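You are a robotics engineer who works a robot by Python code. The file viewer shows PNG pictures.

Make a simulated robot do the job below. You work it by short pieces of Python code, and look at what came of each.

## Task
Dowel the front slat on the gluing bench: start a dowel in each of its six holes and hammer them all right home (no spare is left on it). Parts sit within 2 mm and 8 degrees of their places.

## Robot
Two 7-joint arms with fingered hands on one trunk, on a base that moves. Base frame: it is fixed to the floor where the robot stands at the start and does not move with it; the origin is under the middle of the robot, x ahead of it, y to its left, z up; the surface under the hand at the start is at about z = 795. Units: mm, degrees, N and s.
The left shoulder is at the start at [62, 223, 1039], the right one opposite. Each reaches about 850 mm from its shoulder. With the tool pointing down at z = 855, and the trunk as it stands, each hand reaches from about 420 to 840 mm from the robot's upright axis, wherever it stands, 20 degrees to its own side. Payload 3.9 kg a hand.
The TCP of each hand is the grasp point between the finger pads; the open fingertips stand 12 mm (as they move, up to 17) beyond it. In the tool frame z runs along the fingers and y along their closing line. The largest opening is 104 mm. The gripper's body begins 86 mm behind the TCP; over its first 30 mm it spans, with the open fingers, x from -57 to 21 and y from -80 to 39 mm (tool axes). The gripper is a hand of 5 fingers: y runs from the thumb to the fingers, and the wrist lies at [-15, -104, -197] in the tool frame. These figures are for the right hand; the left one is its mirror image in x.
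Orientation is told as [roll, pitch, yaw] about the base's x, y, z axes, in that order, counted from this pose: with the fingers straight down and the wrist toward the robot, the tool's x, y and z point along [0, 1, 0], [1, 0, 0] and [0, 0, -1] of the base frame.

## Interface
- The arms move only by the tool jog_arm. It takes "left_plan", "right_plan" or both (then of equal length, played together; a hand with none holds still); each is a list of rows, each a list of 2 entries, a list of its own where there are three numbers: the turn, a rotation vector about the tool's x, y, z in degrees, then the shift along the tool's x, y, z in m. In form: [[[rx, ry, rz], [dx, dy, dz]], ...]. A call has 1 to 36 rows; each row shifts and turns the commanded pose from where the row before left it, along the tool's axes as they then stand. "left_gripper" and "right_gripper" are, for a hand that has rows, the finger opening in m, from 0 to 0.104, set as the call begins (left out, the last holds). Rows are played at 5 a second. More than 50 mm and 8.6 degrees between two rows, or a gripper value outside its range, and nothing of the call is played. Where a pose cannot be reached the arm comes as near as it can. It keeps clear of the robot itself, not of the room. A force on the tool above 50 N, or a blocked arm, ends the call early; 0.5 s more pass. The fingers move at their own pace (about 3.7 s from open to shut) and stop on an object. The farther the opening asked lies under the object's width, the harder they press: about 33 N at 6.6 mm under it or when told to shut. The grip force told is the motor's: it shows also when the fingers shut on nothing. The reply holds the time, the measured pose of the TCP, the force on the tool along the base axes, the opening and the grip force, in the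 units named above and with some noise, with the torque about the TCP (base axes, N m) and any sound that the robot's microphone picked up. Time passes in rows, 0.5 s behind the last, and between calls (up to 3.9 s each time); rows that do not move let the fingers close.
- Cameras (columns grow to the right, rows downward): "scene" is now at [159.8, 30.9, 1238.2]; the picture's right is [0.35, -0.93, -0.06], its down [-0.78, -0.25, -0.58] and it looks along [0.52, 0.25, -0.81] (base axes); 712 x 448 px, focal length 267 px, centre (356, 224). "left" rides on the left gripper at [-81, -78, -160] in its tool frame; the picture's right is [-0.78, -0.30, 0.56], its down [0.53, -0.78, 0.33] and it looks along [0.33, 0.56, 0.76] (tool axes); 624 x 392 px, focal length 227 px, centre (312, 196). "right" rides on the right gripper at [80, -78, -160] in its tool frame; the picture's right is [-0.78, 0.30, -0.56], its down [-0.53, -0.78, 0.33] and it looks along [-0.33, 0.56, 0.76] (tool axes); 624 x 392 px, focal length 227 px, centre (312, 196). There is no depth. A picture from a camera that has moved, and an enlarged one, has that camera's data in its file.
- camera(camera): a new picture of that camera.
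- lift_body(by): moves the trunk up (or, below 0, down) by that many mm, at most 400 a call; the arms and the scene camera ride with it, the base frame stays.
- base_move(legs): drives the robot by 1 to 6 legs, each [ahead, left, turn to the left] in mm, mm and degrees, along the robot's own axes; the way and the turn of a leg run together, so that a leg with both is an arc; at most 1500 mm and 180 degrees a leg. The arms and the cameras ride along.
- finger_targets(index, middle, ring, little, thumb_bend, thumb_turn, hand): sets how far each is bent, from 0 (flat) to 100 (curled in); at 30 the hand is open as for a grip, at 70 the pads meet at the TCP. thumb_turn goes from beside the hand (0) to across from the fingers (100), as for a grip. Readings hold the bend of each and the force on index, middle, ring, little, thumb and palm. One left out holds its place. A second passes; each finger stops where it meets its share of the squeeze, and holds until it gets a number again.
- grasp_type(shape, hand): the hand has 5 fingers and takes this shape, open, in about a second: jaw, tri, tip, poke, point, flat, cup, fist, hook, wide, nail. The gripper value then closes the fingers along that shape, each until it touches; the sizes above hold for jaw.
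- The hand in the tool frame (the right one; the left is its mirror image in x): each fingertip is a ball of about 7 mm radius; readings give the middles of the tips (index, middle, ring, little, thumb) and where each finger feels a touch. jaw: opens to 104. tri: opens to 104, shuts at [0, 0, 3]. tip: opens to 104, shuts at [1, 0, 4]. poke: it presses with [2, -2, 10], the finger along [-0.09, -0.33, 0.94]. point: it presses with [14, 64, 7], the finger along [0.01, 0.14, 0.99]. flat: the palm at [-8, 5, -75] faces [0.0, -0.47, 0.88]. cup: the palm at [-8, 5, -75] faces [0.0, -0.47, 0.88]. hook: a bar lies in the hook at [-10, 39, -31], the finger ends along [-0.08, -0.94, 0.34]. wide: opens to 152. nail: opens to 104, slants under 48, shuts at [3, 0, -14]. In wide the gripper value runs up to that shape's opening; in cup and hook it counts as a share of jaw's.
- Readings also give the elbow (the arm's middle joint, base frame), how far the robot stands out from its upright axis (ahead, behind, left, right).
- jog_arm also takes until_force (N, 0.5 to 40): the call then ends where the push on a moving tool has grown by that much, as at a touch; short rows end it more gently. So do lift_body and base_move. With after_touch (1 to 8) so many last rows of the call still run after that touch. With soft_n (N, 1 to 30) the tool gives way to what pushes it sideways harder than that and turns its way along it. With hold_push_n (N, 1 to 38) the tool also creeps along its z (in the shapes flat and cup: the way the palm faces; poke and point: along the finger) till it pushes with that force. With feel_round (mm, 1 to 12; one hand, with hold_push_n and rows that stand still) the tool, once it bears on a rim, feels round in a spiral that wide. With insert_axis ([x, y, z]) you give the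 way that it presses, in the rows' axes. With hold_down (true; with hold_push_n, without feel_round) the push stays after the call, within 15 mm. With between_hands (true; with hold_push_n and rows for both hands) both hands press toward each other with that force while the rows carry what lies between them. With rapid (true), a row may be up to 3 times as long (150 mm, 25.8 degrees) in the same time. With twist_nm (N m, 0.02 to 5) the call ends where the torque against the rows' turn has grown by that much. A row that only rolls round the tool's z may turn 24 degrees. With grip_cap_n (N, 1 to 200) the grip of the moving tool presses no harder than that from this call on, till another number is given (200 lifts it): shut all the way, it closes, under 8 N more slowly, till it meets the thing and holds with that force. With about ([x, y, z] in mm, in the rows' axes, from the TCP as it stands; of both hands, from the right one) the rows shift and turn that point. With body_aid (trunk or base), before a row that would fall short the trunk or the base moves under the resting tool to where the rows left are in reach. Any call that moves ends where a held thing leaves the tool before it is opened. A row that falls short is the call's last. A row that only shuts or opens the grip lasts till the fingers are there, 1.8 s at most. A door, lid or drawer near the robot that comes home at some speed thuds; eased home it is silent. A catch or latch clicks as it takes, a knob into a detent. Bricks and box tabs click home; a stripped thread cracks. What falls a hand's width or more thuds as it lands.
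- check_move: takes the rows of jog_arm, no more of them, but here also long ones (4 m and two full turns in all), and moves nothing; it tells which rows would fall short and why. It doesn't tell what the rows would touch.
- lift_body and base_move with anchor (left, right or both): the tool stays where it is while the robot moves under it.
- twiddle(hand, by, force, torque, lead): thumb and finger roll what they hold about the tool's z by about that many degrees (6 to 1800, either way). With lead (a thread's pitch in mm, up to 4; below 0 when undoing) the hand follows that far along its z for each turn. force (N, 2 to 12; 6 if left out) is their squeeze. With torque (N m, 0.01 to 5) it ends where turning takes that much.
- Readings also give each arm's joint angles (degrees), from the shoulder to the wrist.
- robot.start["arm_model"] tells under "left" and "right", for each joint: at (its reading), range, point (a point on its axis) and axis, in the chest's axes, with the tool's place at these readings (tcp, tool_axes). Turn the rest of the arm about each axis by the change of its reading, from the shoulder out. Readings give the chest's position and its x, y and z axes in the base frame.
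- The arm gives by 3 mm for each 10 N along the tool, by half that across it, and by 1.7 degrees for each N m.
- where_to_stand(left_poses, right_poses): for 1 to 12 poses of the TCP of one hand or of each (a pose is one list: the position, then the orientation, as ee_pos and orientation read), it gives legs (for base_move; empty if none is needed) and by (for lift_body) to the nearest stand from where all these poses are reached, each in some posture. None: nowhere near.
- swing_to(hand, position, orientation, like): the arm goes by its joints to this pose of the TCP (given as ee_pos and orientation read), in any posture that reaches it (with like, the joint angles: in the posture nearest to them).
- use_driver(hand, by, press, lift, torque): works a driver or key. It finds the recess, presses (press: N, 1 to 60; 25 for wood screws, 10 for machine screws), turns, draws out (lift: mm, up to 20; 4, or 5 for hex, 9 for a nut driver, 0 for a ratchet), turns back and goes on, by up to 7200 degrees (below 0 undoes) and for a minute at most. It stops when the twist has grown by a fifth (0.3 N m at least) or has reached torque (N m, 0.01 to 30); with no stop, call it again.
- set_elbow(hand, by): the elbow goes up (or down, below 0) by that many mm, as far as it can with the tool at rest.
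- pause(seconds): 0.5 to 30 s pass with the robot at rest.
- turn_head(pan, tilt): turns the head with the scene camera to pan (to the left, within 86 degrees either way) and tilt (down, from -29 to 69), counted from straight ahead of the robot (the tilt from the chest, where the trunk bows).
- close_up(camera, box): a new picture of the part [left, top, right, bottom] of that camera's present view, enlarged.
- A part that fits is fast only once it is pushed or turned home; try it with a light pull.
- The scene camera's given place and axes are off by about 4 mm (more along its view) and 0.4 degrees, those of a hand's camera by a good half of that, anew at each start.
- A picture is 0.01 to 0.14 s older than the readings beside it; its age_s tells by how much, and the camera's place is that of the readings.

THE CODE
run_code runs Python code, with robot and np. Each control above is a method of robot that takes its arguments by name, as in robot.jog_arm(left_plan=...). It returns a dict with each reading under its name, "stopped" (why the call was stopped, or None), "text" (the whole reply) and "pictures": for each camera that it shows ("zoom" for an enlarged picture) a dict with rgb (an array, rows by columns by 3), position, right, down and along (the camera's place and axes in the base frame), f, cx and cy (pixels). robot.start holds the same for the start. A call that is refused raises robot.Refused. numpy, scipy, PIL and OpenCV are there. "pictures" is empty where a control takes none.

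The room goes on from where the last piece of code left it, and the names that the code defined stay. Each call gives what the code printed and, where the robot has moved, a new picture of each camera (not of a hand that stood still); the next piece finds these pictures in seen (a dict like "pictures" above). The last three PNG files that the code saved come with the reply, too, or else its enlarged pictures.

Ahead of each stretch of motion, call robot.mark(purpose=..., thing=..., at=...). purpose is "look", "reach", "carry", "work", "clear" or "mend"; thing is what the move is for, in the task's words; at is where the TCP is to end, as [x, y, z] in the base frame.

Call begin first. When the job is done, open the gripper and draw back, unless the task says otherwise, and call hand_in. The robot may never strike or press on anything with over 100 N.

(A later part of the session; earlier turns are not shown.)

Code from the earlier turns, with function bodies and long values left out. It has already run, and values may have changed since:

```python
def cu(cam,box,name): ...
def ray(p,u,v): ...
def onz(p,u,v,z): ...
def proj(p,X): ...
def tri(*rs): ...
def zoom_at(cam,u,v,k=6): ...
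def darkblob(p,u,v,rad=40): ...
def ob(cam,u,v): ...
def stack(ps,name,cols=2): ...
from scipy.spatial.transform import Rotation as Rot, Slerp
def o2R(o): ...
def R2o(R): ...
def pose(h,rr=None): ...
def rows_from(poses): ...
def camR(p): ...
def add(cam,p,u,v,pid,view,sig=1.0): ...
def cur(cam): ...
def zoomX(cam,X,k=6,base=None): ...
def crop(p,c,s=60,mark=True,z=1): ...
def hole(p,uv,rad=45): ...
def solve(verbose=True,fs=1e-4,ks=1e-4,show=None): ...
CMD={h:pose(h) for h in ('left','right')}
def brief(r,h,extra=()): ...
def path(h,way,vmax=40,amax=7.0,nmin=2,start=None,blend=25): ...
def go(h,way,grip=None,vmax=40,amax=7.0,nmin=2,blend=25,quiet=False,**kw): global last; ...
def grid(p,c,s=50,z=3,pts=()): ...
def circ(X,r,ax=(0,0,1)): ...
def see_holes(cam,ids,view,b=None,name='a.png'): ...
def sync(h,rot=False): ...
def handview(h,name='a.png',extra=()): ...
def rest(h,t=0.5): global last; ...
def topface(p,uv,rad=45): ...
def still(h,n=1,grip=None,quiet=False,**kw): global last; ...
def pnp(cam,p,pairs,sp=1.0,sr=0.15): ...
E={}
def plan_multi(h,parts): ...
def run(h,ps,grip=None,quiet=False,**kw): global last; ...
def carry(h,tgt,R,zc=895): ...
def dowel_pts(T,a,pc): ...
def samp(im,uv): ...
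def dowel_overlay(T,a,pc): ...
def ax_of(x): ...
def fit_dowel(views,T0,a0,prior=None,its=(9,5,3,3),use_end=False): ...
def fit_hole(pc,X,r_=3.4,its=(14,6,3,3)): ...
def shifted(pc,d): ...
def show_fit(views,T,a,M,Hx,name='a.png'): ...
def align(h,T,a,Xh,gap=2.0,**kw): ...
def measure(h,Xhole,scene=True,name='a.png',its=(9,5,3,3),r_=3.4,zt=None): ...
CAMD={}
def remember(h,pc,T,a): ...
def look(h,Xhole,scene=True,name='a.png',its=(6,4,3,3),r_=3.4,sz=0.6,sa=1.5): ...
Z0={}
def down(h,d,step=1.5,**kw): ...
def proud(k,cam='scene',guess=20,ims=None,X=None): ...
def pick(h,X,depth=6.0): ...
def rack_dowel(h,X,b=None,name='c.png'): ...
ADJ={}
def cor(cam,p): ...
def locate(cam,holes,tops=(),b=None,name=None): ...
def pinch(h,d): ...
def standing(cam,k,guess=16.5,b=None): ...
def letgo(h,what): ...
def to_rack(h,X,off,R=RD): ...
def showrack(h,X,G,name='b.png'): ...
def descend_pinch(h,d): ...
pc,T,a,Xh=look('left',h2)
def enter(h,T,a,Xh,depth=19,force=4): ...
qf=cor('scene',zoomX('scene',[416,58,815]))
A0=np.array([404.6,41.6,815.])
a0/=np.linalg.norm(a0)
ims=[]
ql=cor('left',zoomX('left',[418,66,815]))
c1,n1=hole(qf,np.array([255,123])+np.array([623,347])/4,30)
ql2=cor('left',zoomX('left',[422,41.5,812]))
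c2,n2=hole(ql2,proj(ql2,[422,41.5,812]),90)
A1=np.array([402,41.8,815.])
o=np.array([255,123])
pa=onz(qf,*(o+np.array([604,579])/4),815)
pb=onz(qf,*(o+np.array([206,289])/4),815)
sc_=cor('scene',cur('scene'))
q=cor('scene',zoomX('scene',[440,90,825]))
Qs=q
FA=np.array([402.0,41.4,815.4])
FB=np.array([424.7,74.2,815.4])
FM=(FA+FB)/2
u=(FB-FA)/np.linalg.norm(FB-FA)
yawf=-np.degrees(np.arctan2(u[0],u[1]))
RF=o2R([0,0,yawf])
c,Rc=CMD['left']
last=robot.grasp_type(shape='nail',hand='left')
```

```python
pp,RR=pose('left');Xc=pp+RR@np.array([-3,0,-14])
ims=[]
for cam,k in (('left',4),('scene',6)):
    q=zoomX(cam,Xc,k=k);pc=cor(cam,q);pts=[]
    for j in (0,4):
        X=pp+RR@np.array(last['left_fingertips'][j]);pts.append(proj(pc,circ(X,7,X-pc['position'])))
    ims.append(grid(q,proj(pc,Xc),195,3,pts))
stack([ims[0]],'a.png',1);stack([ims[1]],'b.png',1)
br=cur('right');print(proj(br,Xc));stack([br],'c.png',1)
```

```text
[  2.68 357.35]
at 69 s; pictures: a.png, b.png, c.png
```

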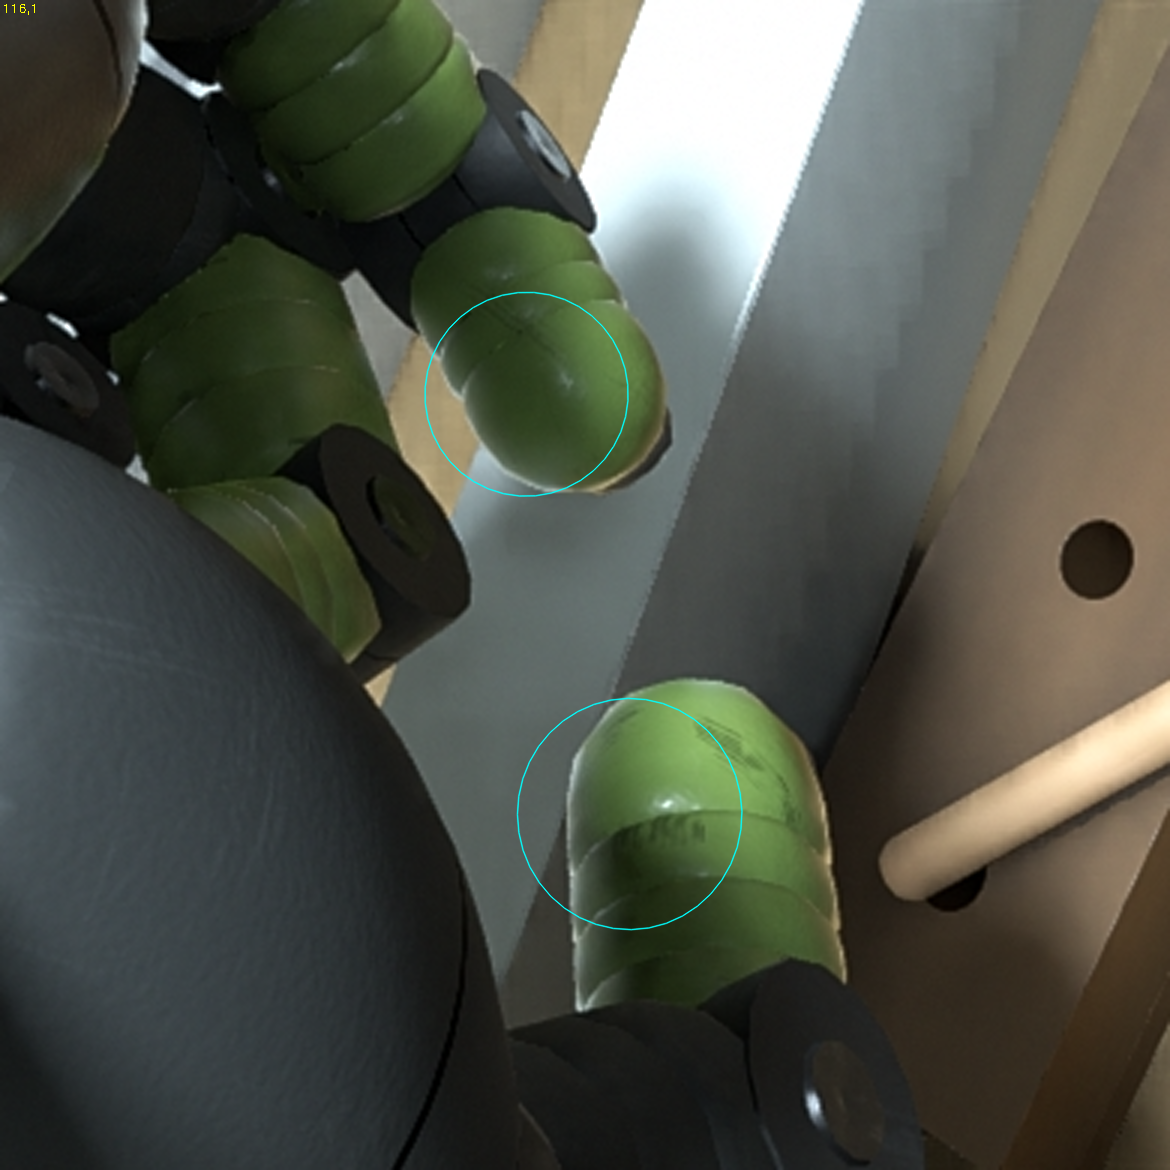

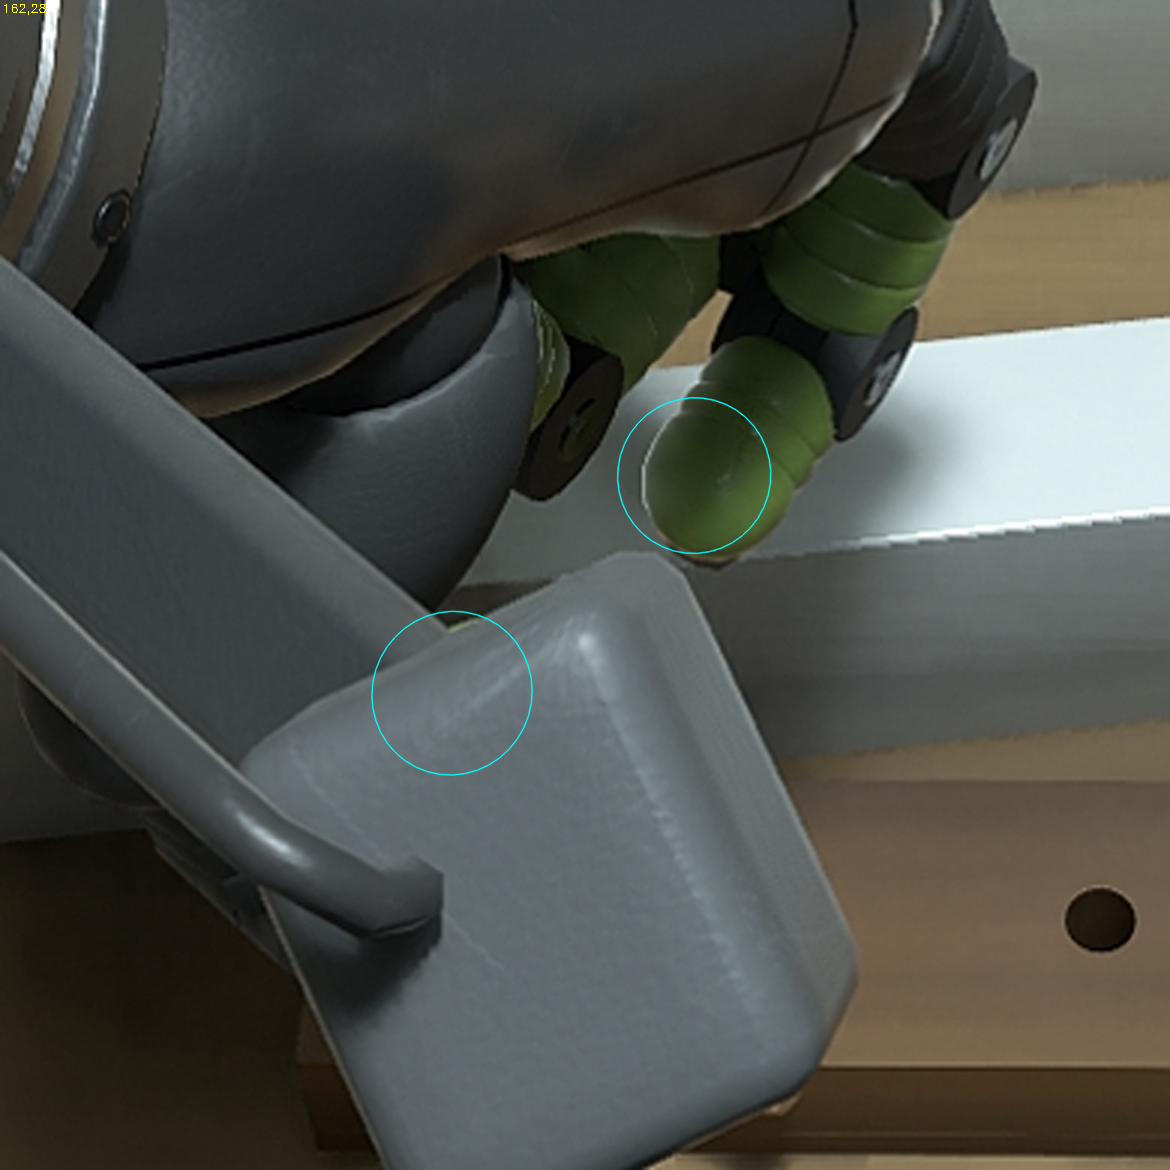

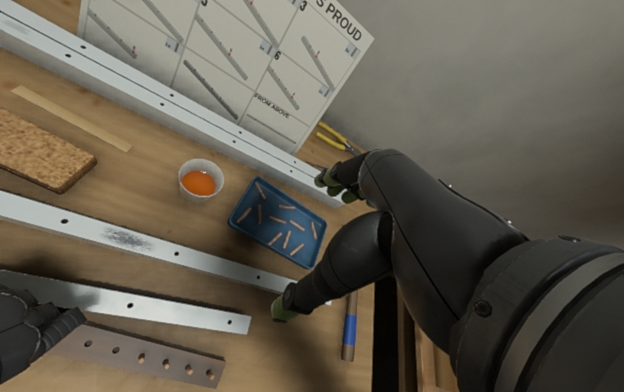

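```python
bc=locate('left',['h4','h5','g1','g2','g3'])
q=cor('left',zoomX('left',Xc,k=4))
ADJ_=ADJ.pop('left');q_=zoomX('left',Xc,k=4);ADJ['left']=ADJ_;q=cor('left',q_)
o=np.array([116,1]);zt=bc['position'][2]-160.3
Ti=onz(q,*(o+np.array([565,392])/3),zt+14.3);Tt=onz(q,*(o+np.array([697,805])/3),zt+15.3)
print('tips',Ti,Tt,RR.T@(Ti-pp),RR.T@(Tt-pp),zt)
oo,dd_=ray(q,*(o+np.array([545,145])/3));x_=RR[:,0];t=((Ti-8*x_-oo)@x_)/(dd_@x_);print('DIP',RR.T@(oo+t*dd_-(Ti+Tt)/2))
print('slat edges',[onz(Qs,*uv,834)@[.9858,.1678] for uv in ((240,140),(240,205),(240,172))])
qd=cor('left',zoomX('left',FM))
stack([grid(qd,proj(qd,FM),150,3,dowel_overlay(FA,u,qd))],'a.png',1)
```

```text
located 4 [ 1.35 -0.57  0.97  0.08 -0.06  0.01] max res px 0.6
tips [425.9   47.62 884.58] [399.86  65.57 885.58] [ -4.59  16.63 -12.87] [ -4.65 -15.   -13.93] 870.2785550192807
DIP [-7.97 29.68 -5.75]
Traceback (most recent call last):
  File "code47", line 9, in <module>
    print('slat edges',[onz(Qs,*uv,834)@[.9858,.1678] for uv in ((240,140),(240,205),(240,172))])
                        ~~~~~~~~~~~~~~~^~~~~~~~~~~~~~
ValueError: matmul: Input operand 1 has a mismatch in its core dimension 0, with gufunc signature (n?,k),(k,m?)->(n?,m?) (size 2 is different from 3)
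at 69 s; pictures: 309_zoom.png, 311_zoom.png, 313_zoom.png
```

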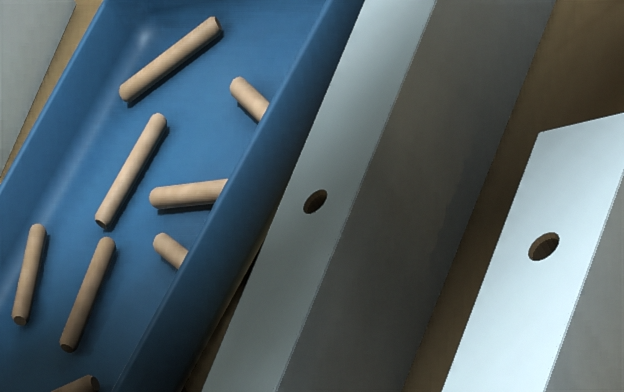

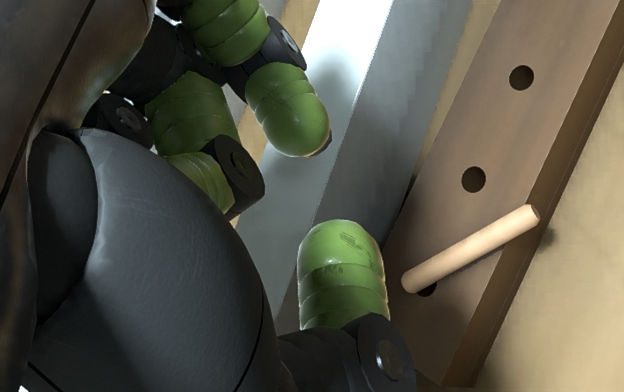

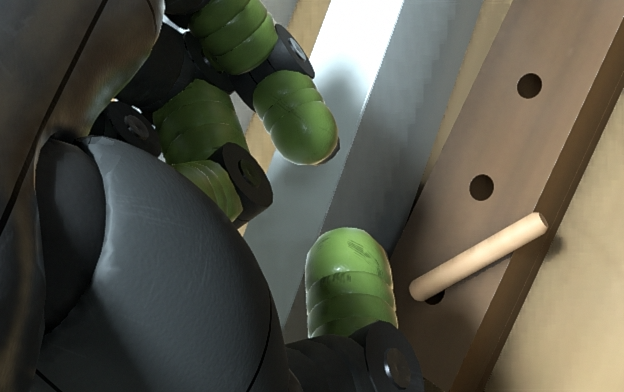

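```python
print('slat edges',[onz(Qs,*uv,834)[:2]@[.9858,.1678] for uv in ((240,140),(240,205),(240,172))])
mid=(Ti+Tt)/2;NC=camR(bc).T@(mid-bc['position'])
c,Rc=CMD['left'];mt=RR.T@(mid-pp)
Q=Rot.from_euler('z',-10,degrees=True).as_matrix()
tg=FM+4*u;tg[2]=827
tcp=tg-Q@RR@mt+(c-pp)
go('left',[(tcp+[0,0,25],Q@Rc)],grip=13,vmax=16,amax=4,quiet=True)
down('left',25,step=5,until_force=3)
bc=locate('left',['h4','h5','g1','g2','g3']);mid=bc['position']+camR(bc)@NC;print(mid,mid-tg)
qd=cor('left',zoomX('left',mid,k=5))
stack([grid(qd,proj(qd,mid),190,3,dowel_overlay(FA,u,qd)+[proj(qd,mid),proj(qd,[mid[0],mid[1],815.4])])],'a.png',1)
```

```text
slat edges [np.float64(477.8018753405527), np.float64(453.4510753126586), np.float64(465.6049729238448)]
t 71.7 stopped: stopped in row 5 (left hand): the force on the tool changed by as much as was asked; the commanded pose now lies on the row's line, as far along as the tool got
ee_pos [417.3, 63.6, 813.1] | orientation [0.2, -0.1, -44.7] | ft_force [0.0, -0.7, 0.3] | moment [0.03, -0.02, -0.03] | gripper_width 13.2 | finger_force 0.1 | finger forces [0.1, 0.4, 0.0, 0.1, 0.0, 0.0] | fingertips [[-2.9, 13.9, -12.6], [8.5, -4.0, -47.2], [25.4, -6.0, -54.7], [36.0, -7.7, -61.1], [-1.7, -15.3, -15.0]] | joint angles [94.7, 46.4, -89.6, 130.8, 58.4, -62.3, 46.1]
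  + left_touch : [None, [13.0, 32.3, -23.1], None, None, None]
  + left joints allow a turn about the tool's z of : [210.0, -120.0]
  + stopped in row 5 (left hand) : the force on the tool changed by as much as was asked; the commanded pose now lies on the row's line, as far along as the tool got
located 4 [ 1.49 -0.94  0.98  0.07 -0.03 -0.04] max res px 0.5
[415.56  61.03 826.29] [-0.06 -0.05 -0.71]
at 72 s; pictures: scene, left, a.png
```

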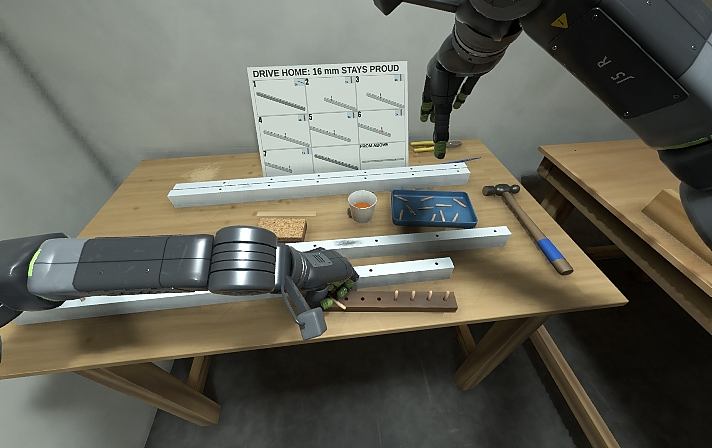

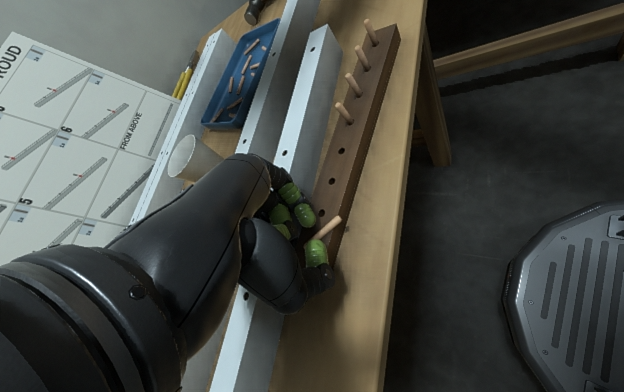

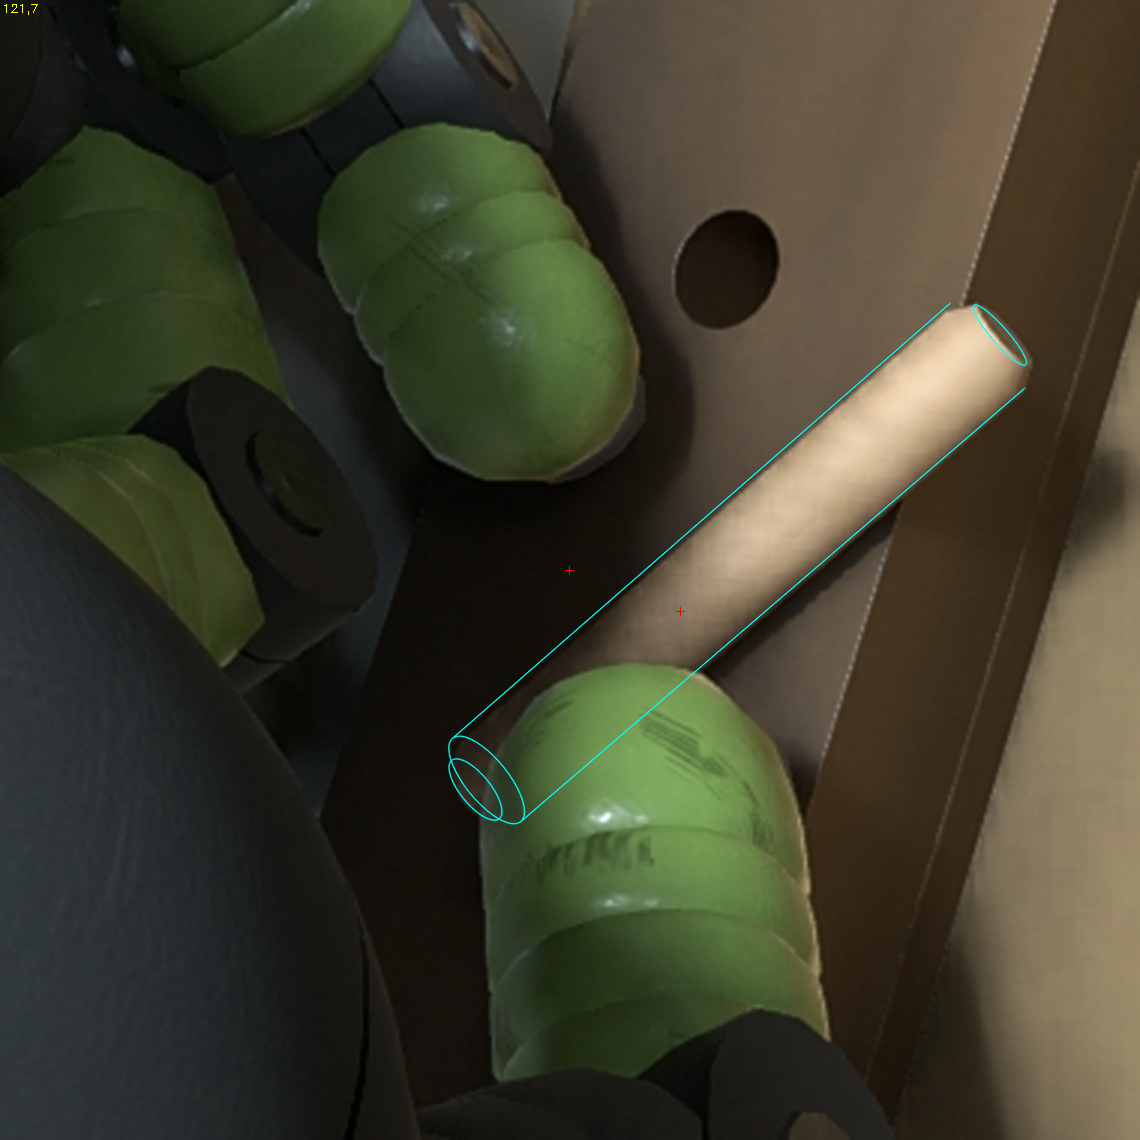

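```python
c,Rc=CMD['left'];pp,RR=pose('left')
def about(c,Rc,P,Q): return (P+Q@(c-P),Q@Rc)
Q=Rot.from_euler('z',-3,degrees=True).as_matrix()@Rot.from_rotvec(8*Rc[:,1],degrees=True).as_matrix()
print('tool x then',(Q@Rc)[:,0])
P=mid-[0,0,9]
c1,R1_=about(c,Rc,P,Q);c1=c1-2*u
go('left',[(c1,R1_)],vmax=10,amax=4,quiet=True)
still('left',8,hold_push_n=3)
print(last['text'][-400:])
bc=locate('left',['h4','h5','g1','g2','g3']);mid=bc['position']+camR(bc)@NC;print(mid)
qd=cor('left',zoomX('left',mid,k=5))
stack([grid(qd,proj(qd,mid),190,3,dowel_overlay(FA,u,qd))],'a.png',1)
q=cor('scene',zoomX('scene',mid));stack([grid(q,proj(q,mid),150,3)],'b.png',1)
```

```text
tool x then [0.73 0.67 0.14]
t 74.9 stopped: None
ee_pos [416.6, 63.2, 807.9] | orientation [7.9, -0.2, -47.5] | ft_force [-0.8, -0.4, 1.0] | moment [-0.01, -0.05, 0.01] | gripper_width 14.6 | finger_force 0.1 | finger forces [1.9, 0.1, 0.0, 0.0, 0.1, 0.0] | fingertips [[-3.0, 13.6, -13.8], [8.8, -3.5, -47.1], [25.4, -6.0, -54.7], [36.0, -7.7, -61.1], [-1.7, -15.3, -15.0]] | joint angles [95.2, 43.5, -91.5, 133.0, 51.5, -67.2, 46.3]
  + left_mean force : [-0.06, -0.02, 1.09]
  + left_touch : [[-5.5, 12.8, -7.0], None, None, None, None]
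  + right_mean force : [-0.14, 0.11, 0.23]
  + left joints allow a turn about the tool's z of : [220.0, -110.0]
113.4, 103.4, -122.7]
right_elbow: [360.6, -341.5, 1110.7]
left joints allow a turn about the tool's z of: [220.0, -110.0]
trunk travel left (down, up): [-164.0, 227.0]
robot x, y, heading: [-0.7, 0.4, 0.3]
stands out: [645.0, 427.0, 498.0, 419.0]
chest position: [25.0, -0.8, 1045.9]
chest axes: [[0.9827, -0.0001, -0.1852], [0.0, 1.0, -0.0002], [0.1852, 0.0002, 0.9827]]
head pan, tilt: [2.9, 33.9]
located 4 [ 0.76 -1.02  0.22  0.01  0.03  0.02] max res px 0.3
[413.67  58.96 820.83]
at 75 s; pictures: scene, left, a.png, b.png
```

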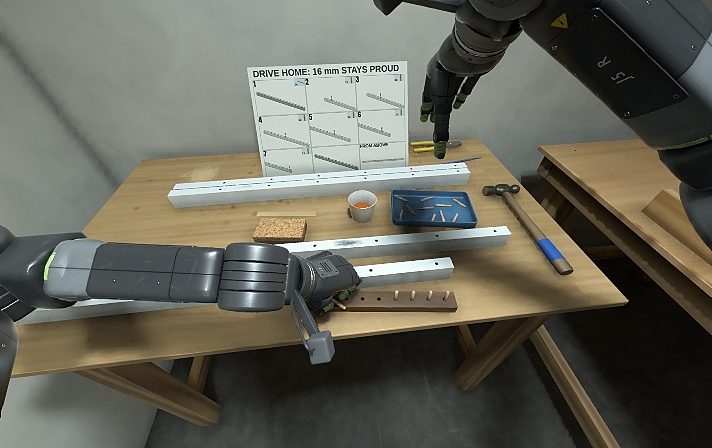

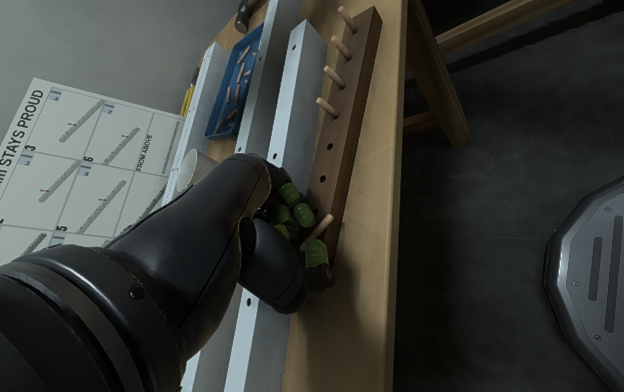

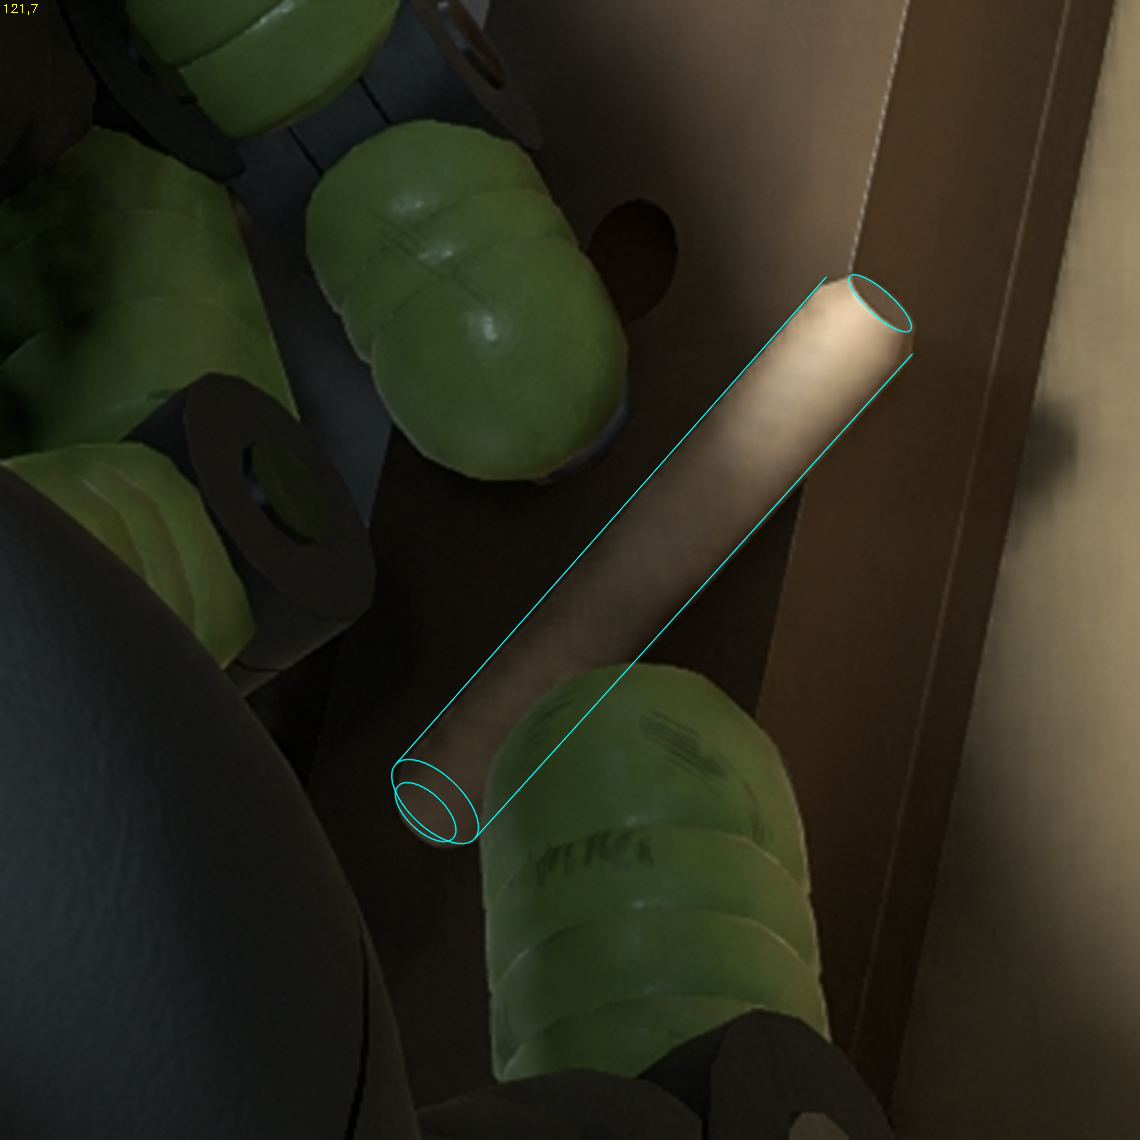

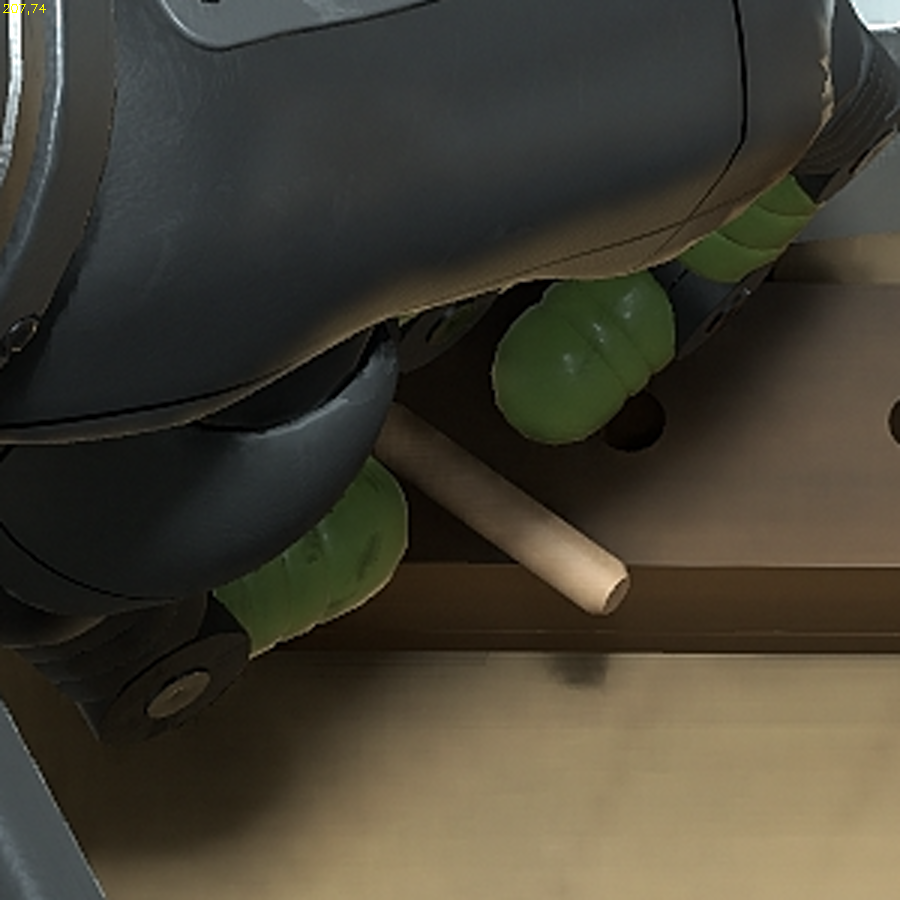

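```python
still('left',10,grip=0,grip_cap_n=5,hold_push_n=3)
def twoviews(X,k=5):
    qd=cor('left',zoomX('left',X,k=k));q=cor('scene',zoomX('scene',X))
    stack([grid(qd,proj(qd,X),190,2),grid(q,proj(q,X),126,3)],'a.png',2);return qd,q
bc=locate('left',['h4','h5','g1','g2','g3']);mid=bc['position']+camR(bc)@NC;print(mid)
qd,q=twoviews(mid)
```

```text
t 77.9 stopped: None
ee_pos [417.7, 61.8, 808.7] | orientation [8.1, -0.3, -47.6] | ft_force [-0.2, -1.0, 3.8] | moment [-0.01, 0.01, -0.02] | gripper_width 0.0 | finger_force 5.0 | finger forces [8.0, 0.0, 0.0, 0.1, 5.6, 0.0] | fingertips [[-4.4, 5.4, -14.2], [8.7, -2.9, -57.7], [25.4, -6.0, -64.7], [37.1, -5.9, -70.8], [-3.5, -11.2, -14.5]] | joint angles [95.2, 43.4, -91.4, 132.9, 51.6, -67.2, 46.2]
  + left_mean force : [0.25, -0.26, 3.23]
  + left_touch : [[-3.5, 2.2, -7.7], None, None, None, [0.0, -5.7, -9.4]]
  + right_mean force : [-0.11, 0.07, -0.14]
  + left joints allow a turn about the tool's z of : [220.0, -110.0]
located 4 [ 0.44 -0.58  0.45 -0.01 -0.03 -0.01] max res px 0.3
[414.21  58.45 821.53]
at 78 s; pictures: scene, left, a.png
```

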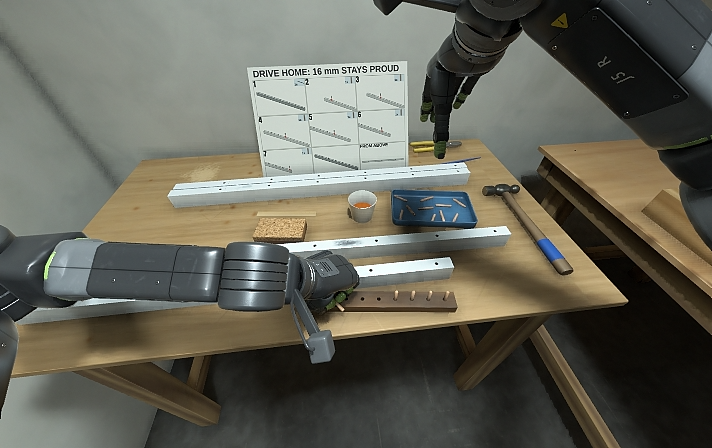

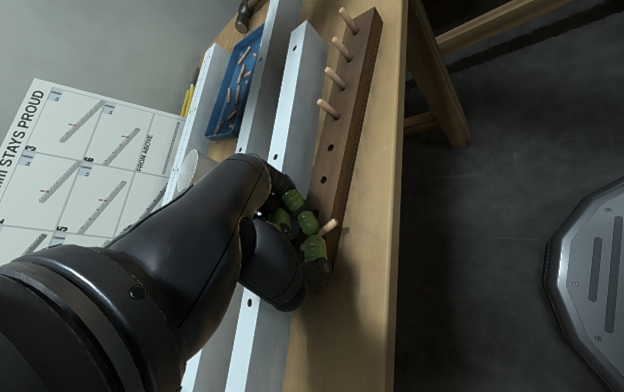

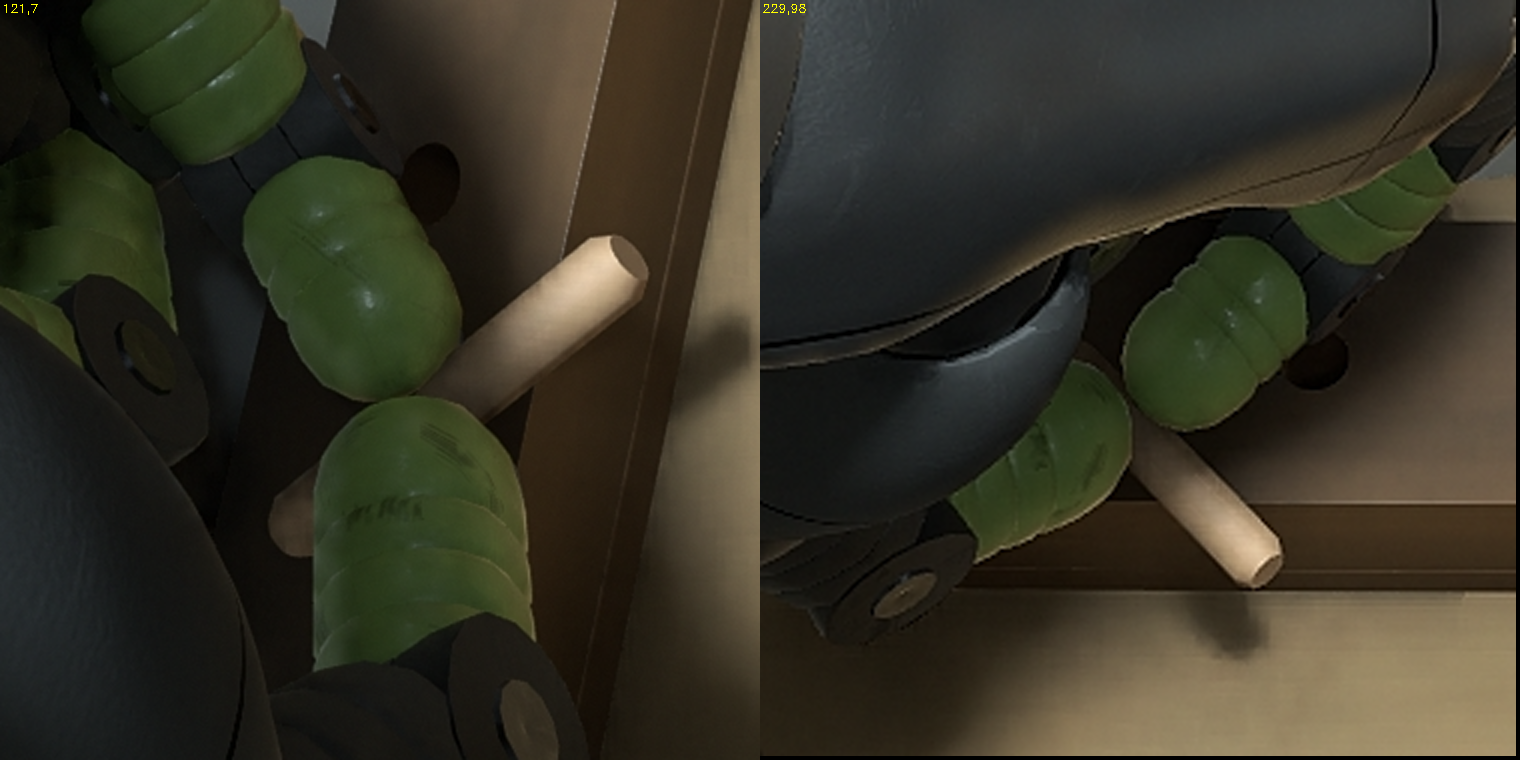

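```python
sync('left',rot=True)
down('left',-7,step=3.5)
bc=locate('left',['h4','h5','g1','g2','g3']);mid=bc['position']+camR(bc)@NC;print(mid)
bs=locate('scene',['h4','h5','g1','g2','g3'])
qd,q=twoviews(mid)
```

```text
t 78.7 stopped: None
ee_pos [417.0, 63.4, 813.8] | orientation [8.2, -0.1, -47.5] | ft_force [0.6, 0.2, -0.4] | moment [0.02, 0.0, 0.03] | gripper_width 0.0 | finger_force 5.7 | finger forces [4.0, 0.1, 0.0, 0.0, 4.4, 0.0] | fingertips [[-4.9, 5.7, -13.2], [8.7, -2.9, -57.7], [25.4, -6.0, -64.7], [37.1, -5.9, -70.8], [-1.2, -10.2, -14.7]] | joint angles [95.9, 43.5, -90.8, 133.1, 52.8, -67.7, 46.1]
  + left_touch : [[-0.6, -0.1, -7.8], None, None, None, [0.1, -5.1, -8.8]]
  + left joints allow a turn about the tool's z of : [220.0, -110.0]
located 4 [ 0.66 -0.97  0.16  0.    0.03  0.06] max res px 0.4
[413.84  58.99 826.85]
located 5 [0.17 0.01 0.03 0.01 0.   0.02] max res px 0.2
at 79 s; pictures: scene, left, a.png
```

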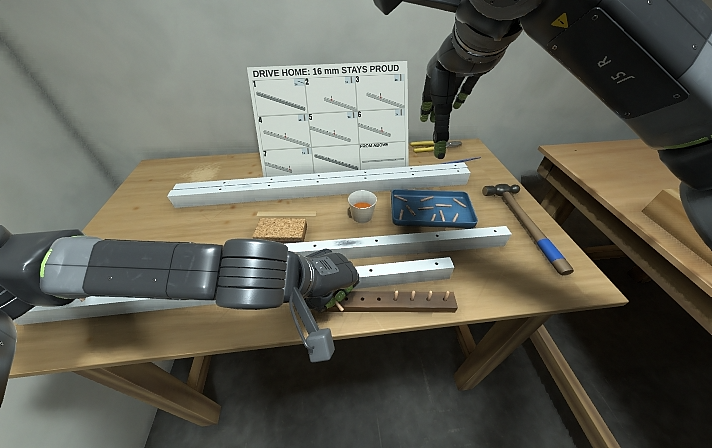

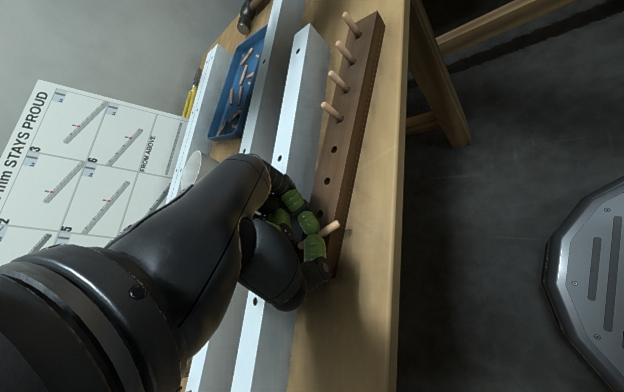

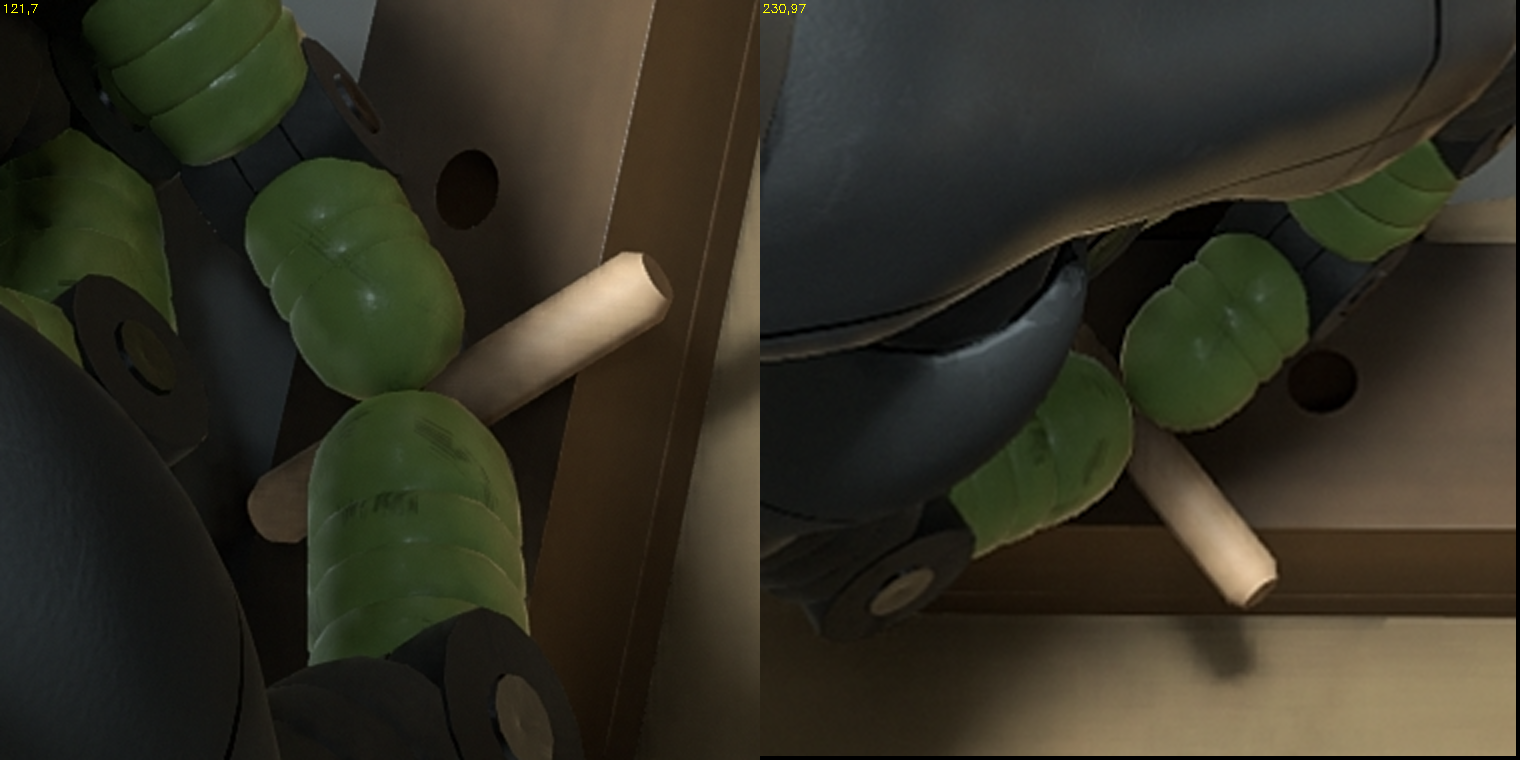

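```python
pp,RR=pose('left')
oa,da=ray(qd,*(np.array([121,7])+np.array([655,276])/2));ob_,db=ray(qd,*(np.array([121,7])+np.array([268,516])/2))
rs=ray(q,*(np.array([230,97])+np.array([500,591])/3));print(tri((oa,da),rs))
zt=RR[:,2];P0=mid+zt*6.2
Ah=oa+da*((P0-oa)@zt)/(da@zt);Bh=ob_+db*((P0-ob_)@zt)/(db@zt);print(Ah,Bh,np.linalg.norm(Ah-Bh),RR.T@(Bh-Ah)/40)
print('rack edge',onz(q,*(np.array([230,97])+np.array([350,526])/3),812.4),onz(q,*(np.array([230,97])+np.array([745,530])/3),812.4))
Rput=o2R([0,0,-88])
def lean(R,deg): return R@Rot.from_rotvec([0,deg,0],degrees=True).as_matrix()
for ln in (35,40,45):
    Rg=lean(Rput,-ln)
    if Rg[0,2]<0: Rg=lean(Rput,ln)
    dt=Rg.T@Rput[:,0]
    Ri=o2R([-(90-ln),0,0]);print(ln,Rg[:,2],dt,Ri@dt)
    ps=[CMD['left'],(np.array([413,27,815.]),Rput),(np.array([413,27,808.]),Rput),(np.array([405,27,860.]),Rput),(np.array([385,27,830.]),Rg),(np.array([394,27,818.]),Rg),(np.array([400,27,870.]),Rg),(np.array([451,130,880.]),Ri),(np.array([451,130,858.]),Ri)]
    print(robot.check_move(left_plan=rows_from(ps))['text'])
```

```text
(array([396.63,  45.74, 818.02]), [np.float64(0.0), np.float64(0.0)])
[397.01  45.71 817.5 ] [425.75  72.57 823.17] 39.745472919291004 [ 0.99 -0.01 -0.  ]
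rack edge [405.68  61.71 812.4 ] [407.14  22.55 812.4 ]
35 [ 0.57  0.02 -0.82] [0.82 0.   0.57] [ 0.  0. -1.]
every row is in reach
left fingertips at the last pose, as now bent (base frame): [[457.0, 140.0, 868.0], [448.0, 183.0, 883.0], [445.0, 198.0, 874.0], [445.0, 210.0, 868.0], [441.0, 143.0, 868.0]]
40 [ 0.64  0.02 -0.77] [0.77 0.   0.64] [ 0. -0. -1.]
every row is in reach
left fingertips at the last pose, as now bent (base frame): [[457.0, 139.0, 869.0], [448.0, 181.0, 887.0], [446.0, 196.0, 880.0], [446.0, 209.0, 874.0], [441.0, 142.0, 868.0]]
45 [ 0.71  0.02 -0.71] [0.71 0.   0.71] [ 0. -0. -1.]
left hand would fall short: row 4, 5, 6, 7 (row 4: joint 4 at its end (1 is at the shoulder); short by 5.0 mm and 7.0 degrees; another posture of the arm reaches the last pose; with body_aid the robot looks for a place from which the rows are in reach)
left fingertips at the last pose, as now bent (base frame): [[457.0, 138.0, 869.0], [449.0, 178.0, 891.0], [446.0, 194.0, 885.0], [446.0, 207.0, 881.0], [441.0, 141.0, 869.0]]
at 79 s; pictures: scene
```

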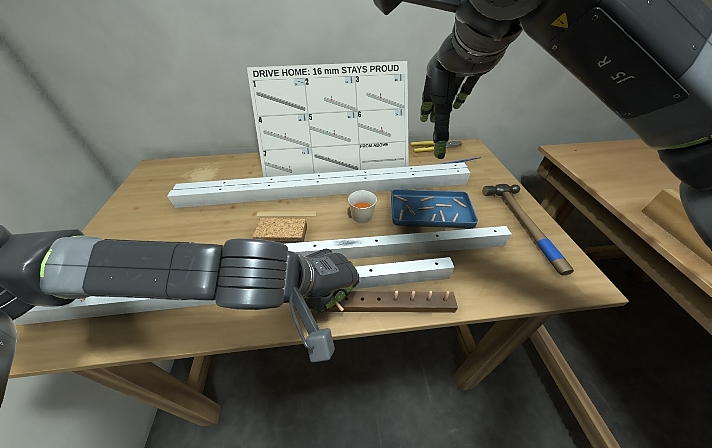

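```python
Cm=(Ah+Bh)/2;ah=(Bh-Ah)/np.linalg.norm(Bh-Ah)
remember('left',qd,Ah,ah)
c,Rc=CMD['left'];Q=Rput@RR.T
tgt=np.array([410.8,24,818.5])
c1=tgt+Q@(pp-Cm)+(c-pp)
go('left',[((c+c1)/2+[0,0,3],Slerp([0,1],Rot.from_matrix([Rc,Q@Rc]))(.5).as_matrix()),(c1,Q@Rc)],vmax=12,amax=5.5)
bc=locate('left',['h4','h5','g1','g2','g3','h3'])
T0=bc['position']+camR(bc)@CAMD['left'][0];a0=camR(bc)@CAMD['left'][1];print(T0,a0,T0+20*a0)
qd=cor('left',zoomX('left',T0+20*a0,k=5));q=cor('scene',zoomX('scene',T0+20*a0))
edge=np.array([[405.68,61.71,812.4],[408.6,-16.6,812.4]])
stack([grid(x,proj(x,T0+20*a0),s,z,dowel_overlay(T0,a0,x)+[proj(x,edge)]) for x,s,z in ((qd,190,2),(q,126,3))],'a.png',2)
```

```text
t 80.8 stopped: None
ee_pos [417.8, 25.2, 811.2] | orientation [-0.3, 0.1, -88.2] | ft_force [-0.1, -0.3, -0.2] | moment [0.01, -0.01, 0.02] | gripper_width 0.0 | finger_force 4.8 | finger forces [4.6, 0.1, 0.0, 0.0, 4.9, 0.0] | fingertips [[-4.9, 5.7, -13.2], [8.7, -2.9, -57.7], [25.2, -4.7, -63.7], [37.1, -5.9, -70.8], [-1.2, -10.2, -14.7]] | joint angles [95.2, 39.2, -88.9, 113.7, 95.7, -53.9, -17.1]
  + left_touch : [[-0.1, 0.0, -7.9], None, None, None, [-0.8, -3.7, -9.2]]
  + left joints allow a turn about the tool's z of : [170.0, -160.0]
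numpy/_core/fromnumeric.py:3860: RuntimeWarning: Mean of empty slice.
  return _methods._mean(a, axis=axis, dtype=dtype,
numpy/_core/_methods.py:144: RuntimeWarning: invalid value encountered in scalar divide
  ret = ret.dtype.type(ret / rcount)
located 2 [ 0.65 -0.26  1.06  0.02 -0.1  -0.08] max res px 0.6
[392.59  24.46 819.28] [ 1.    0.04 -0.  ] [412.58  25.27 819.19]
at 81 s; pictures: scene, left, a.png
```

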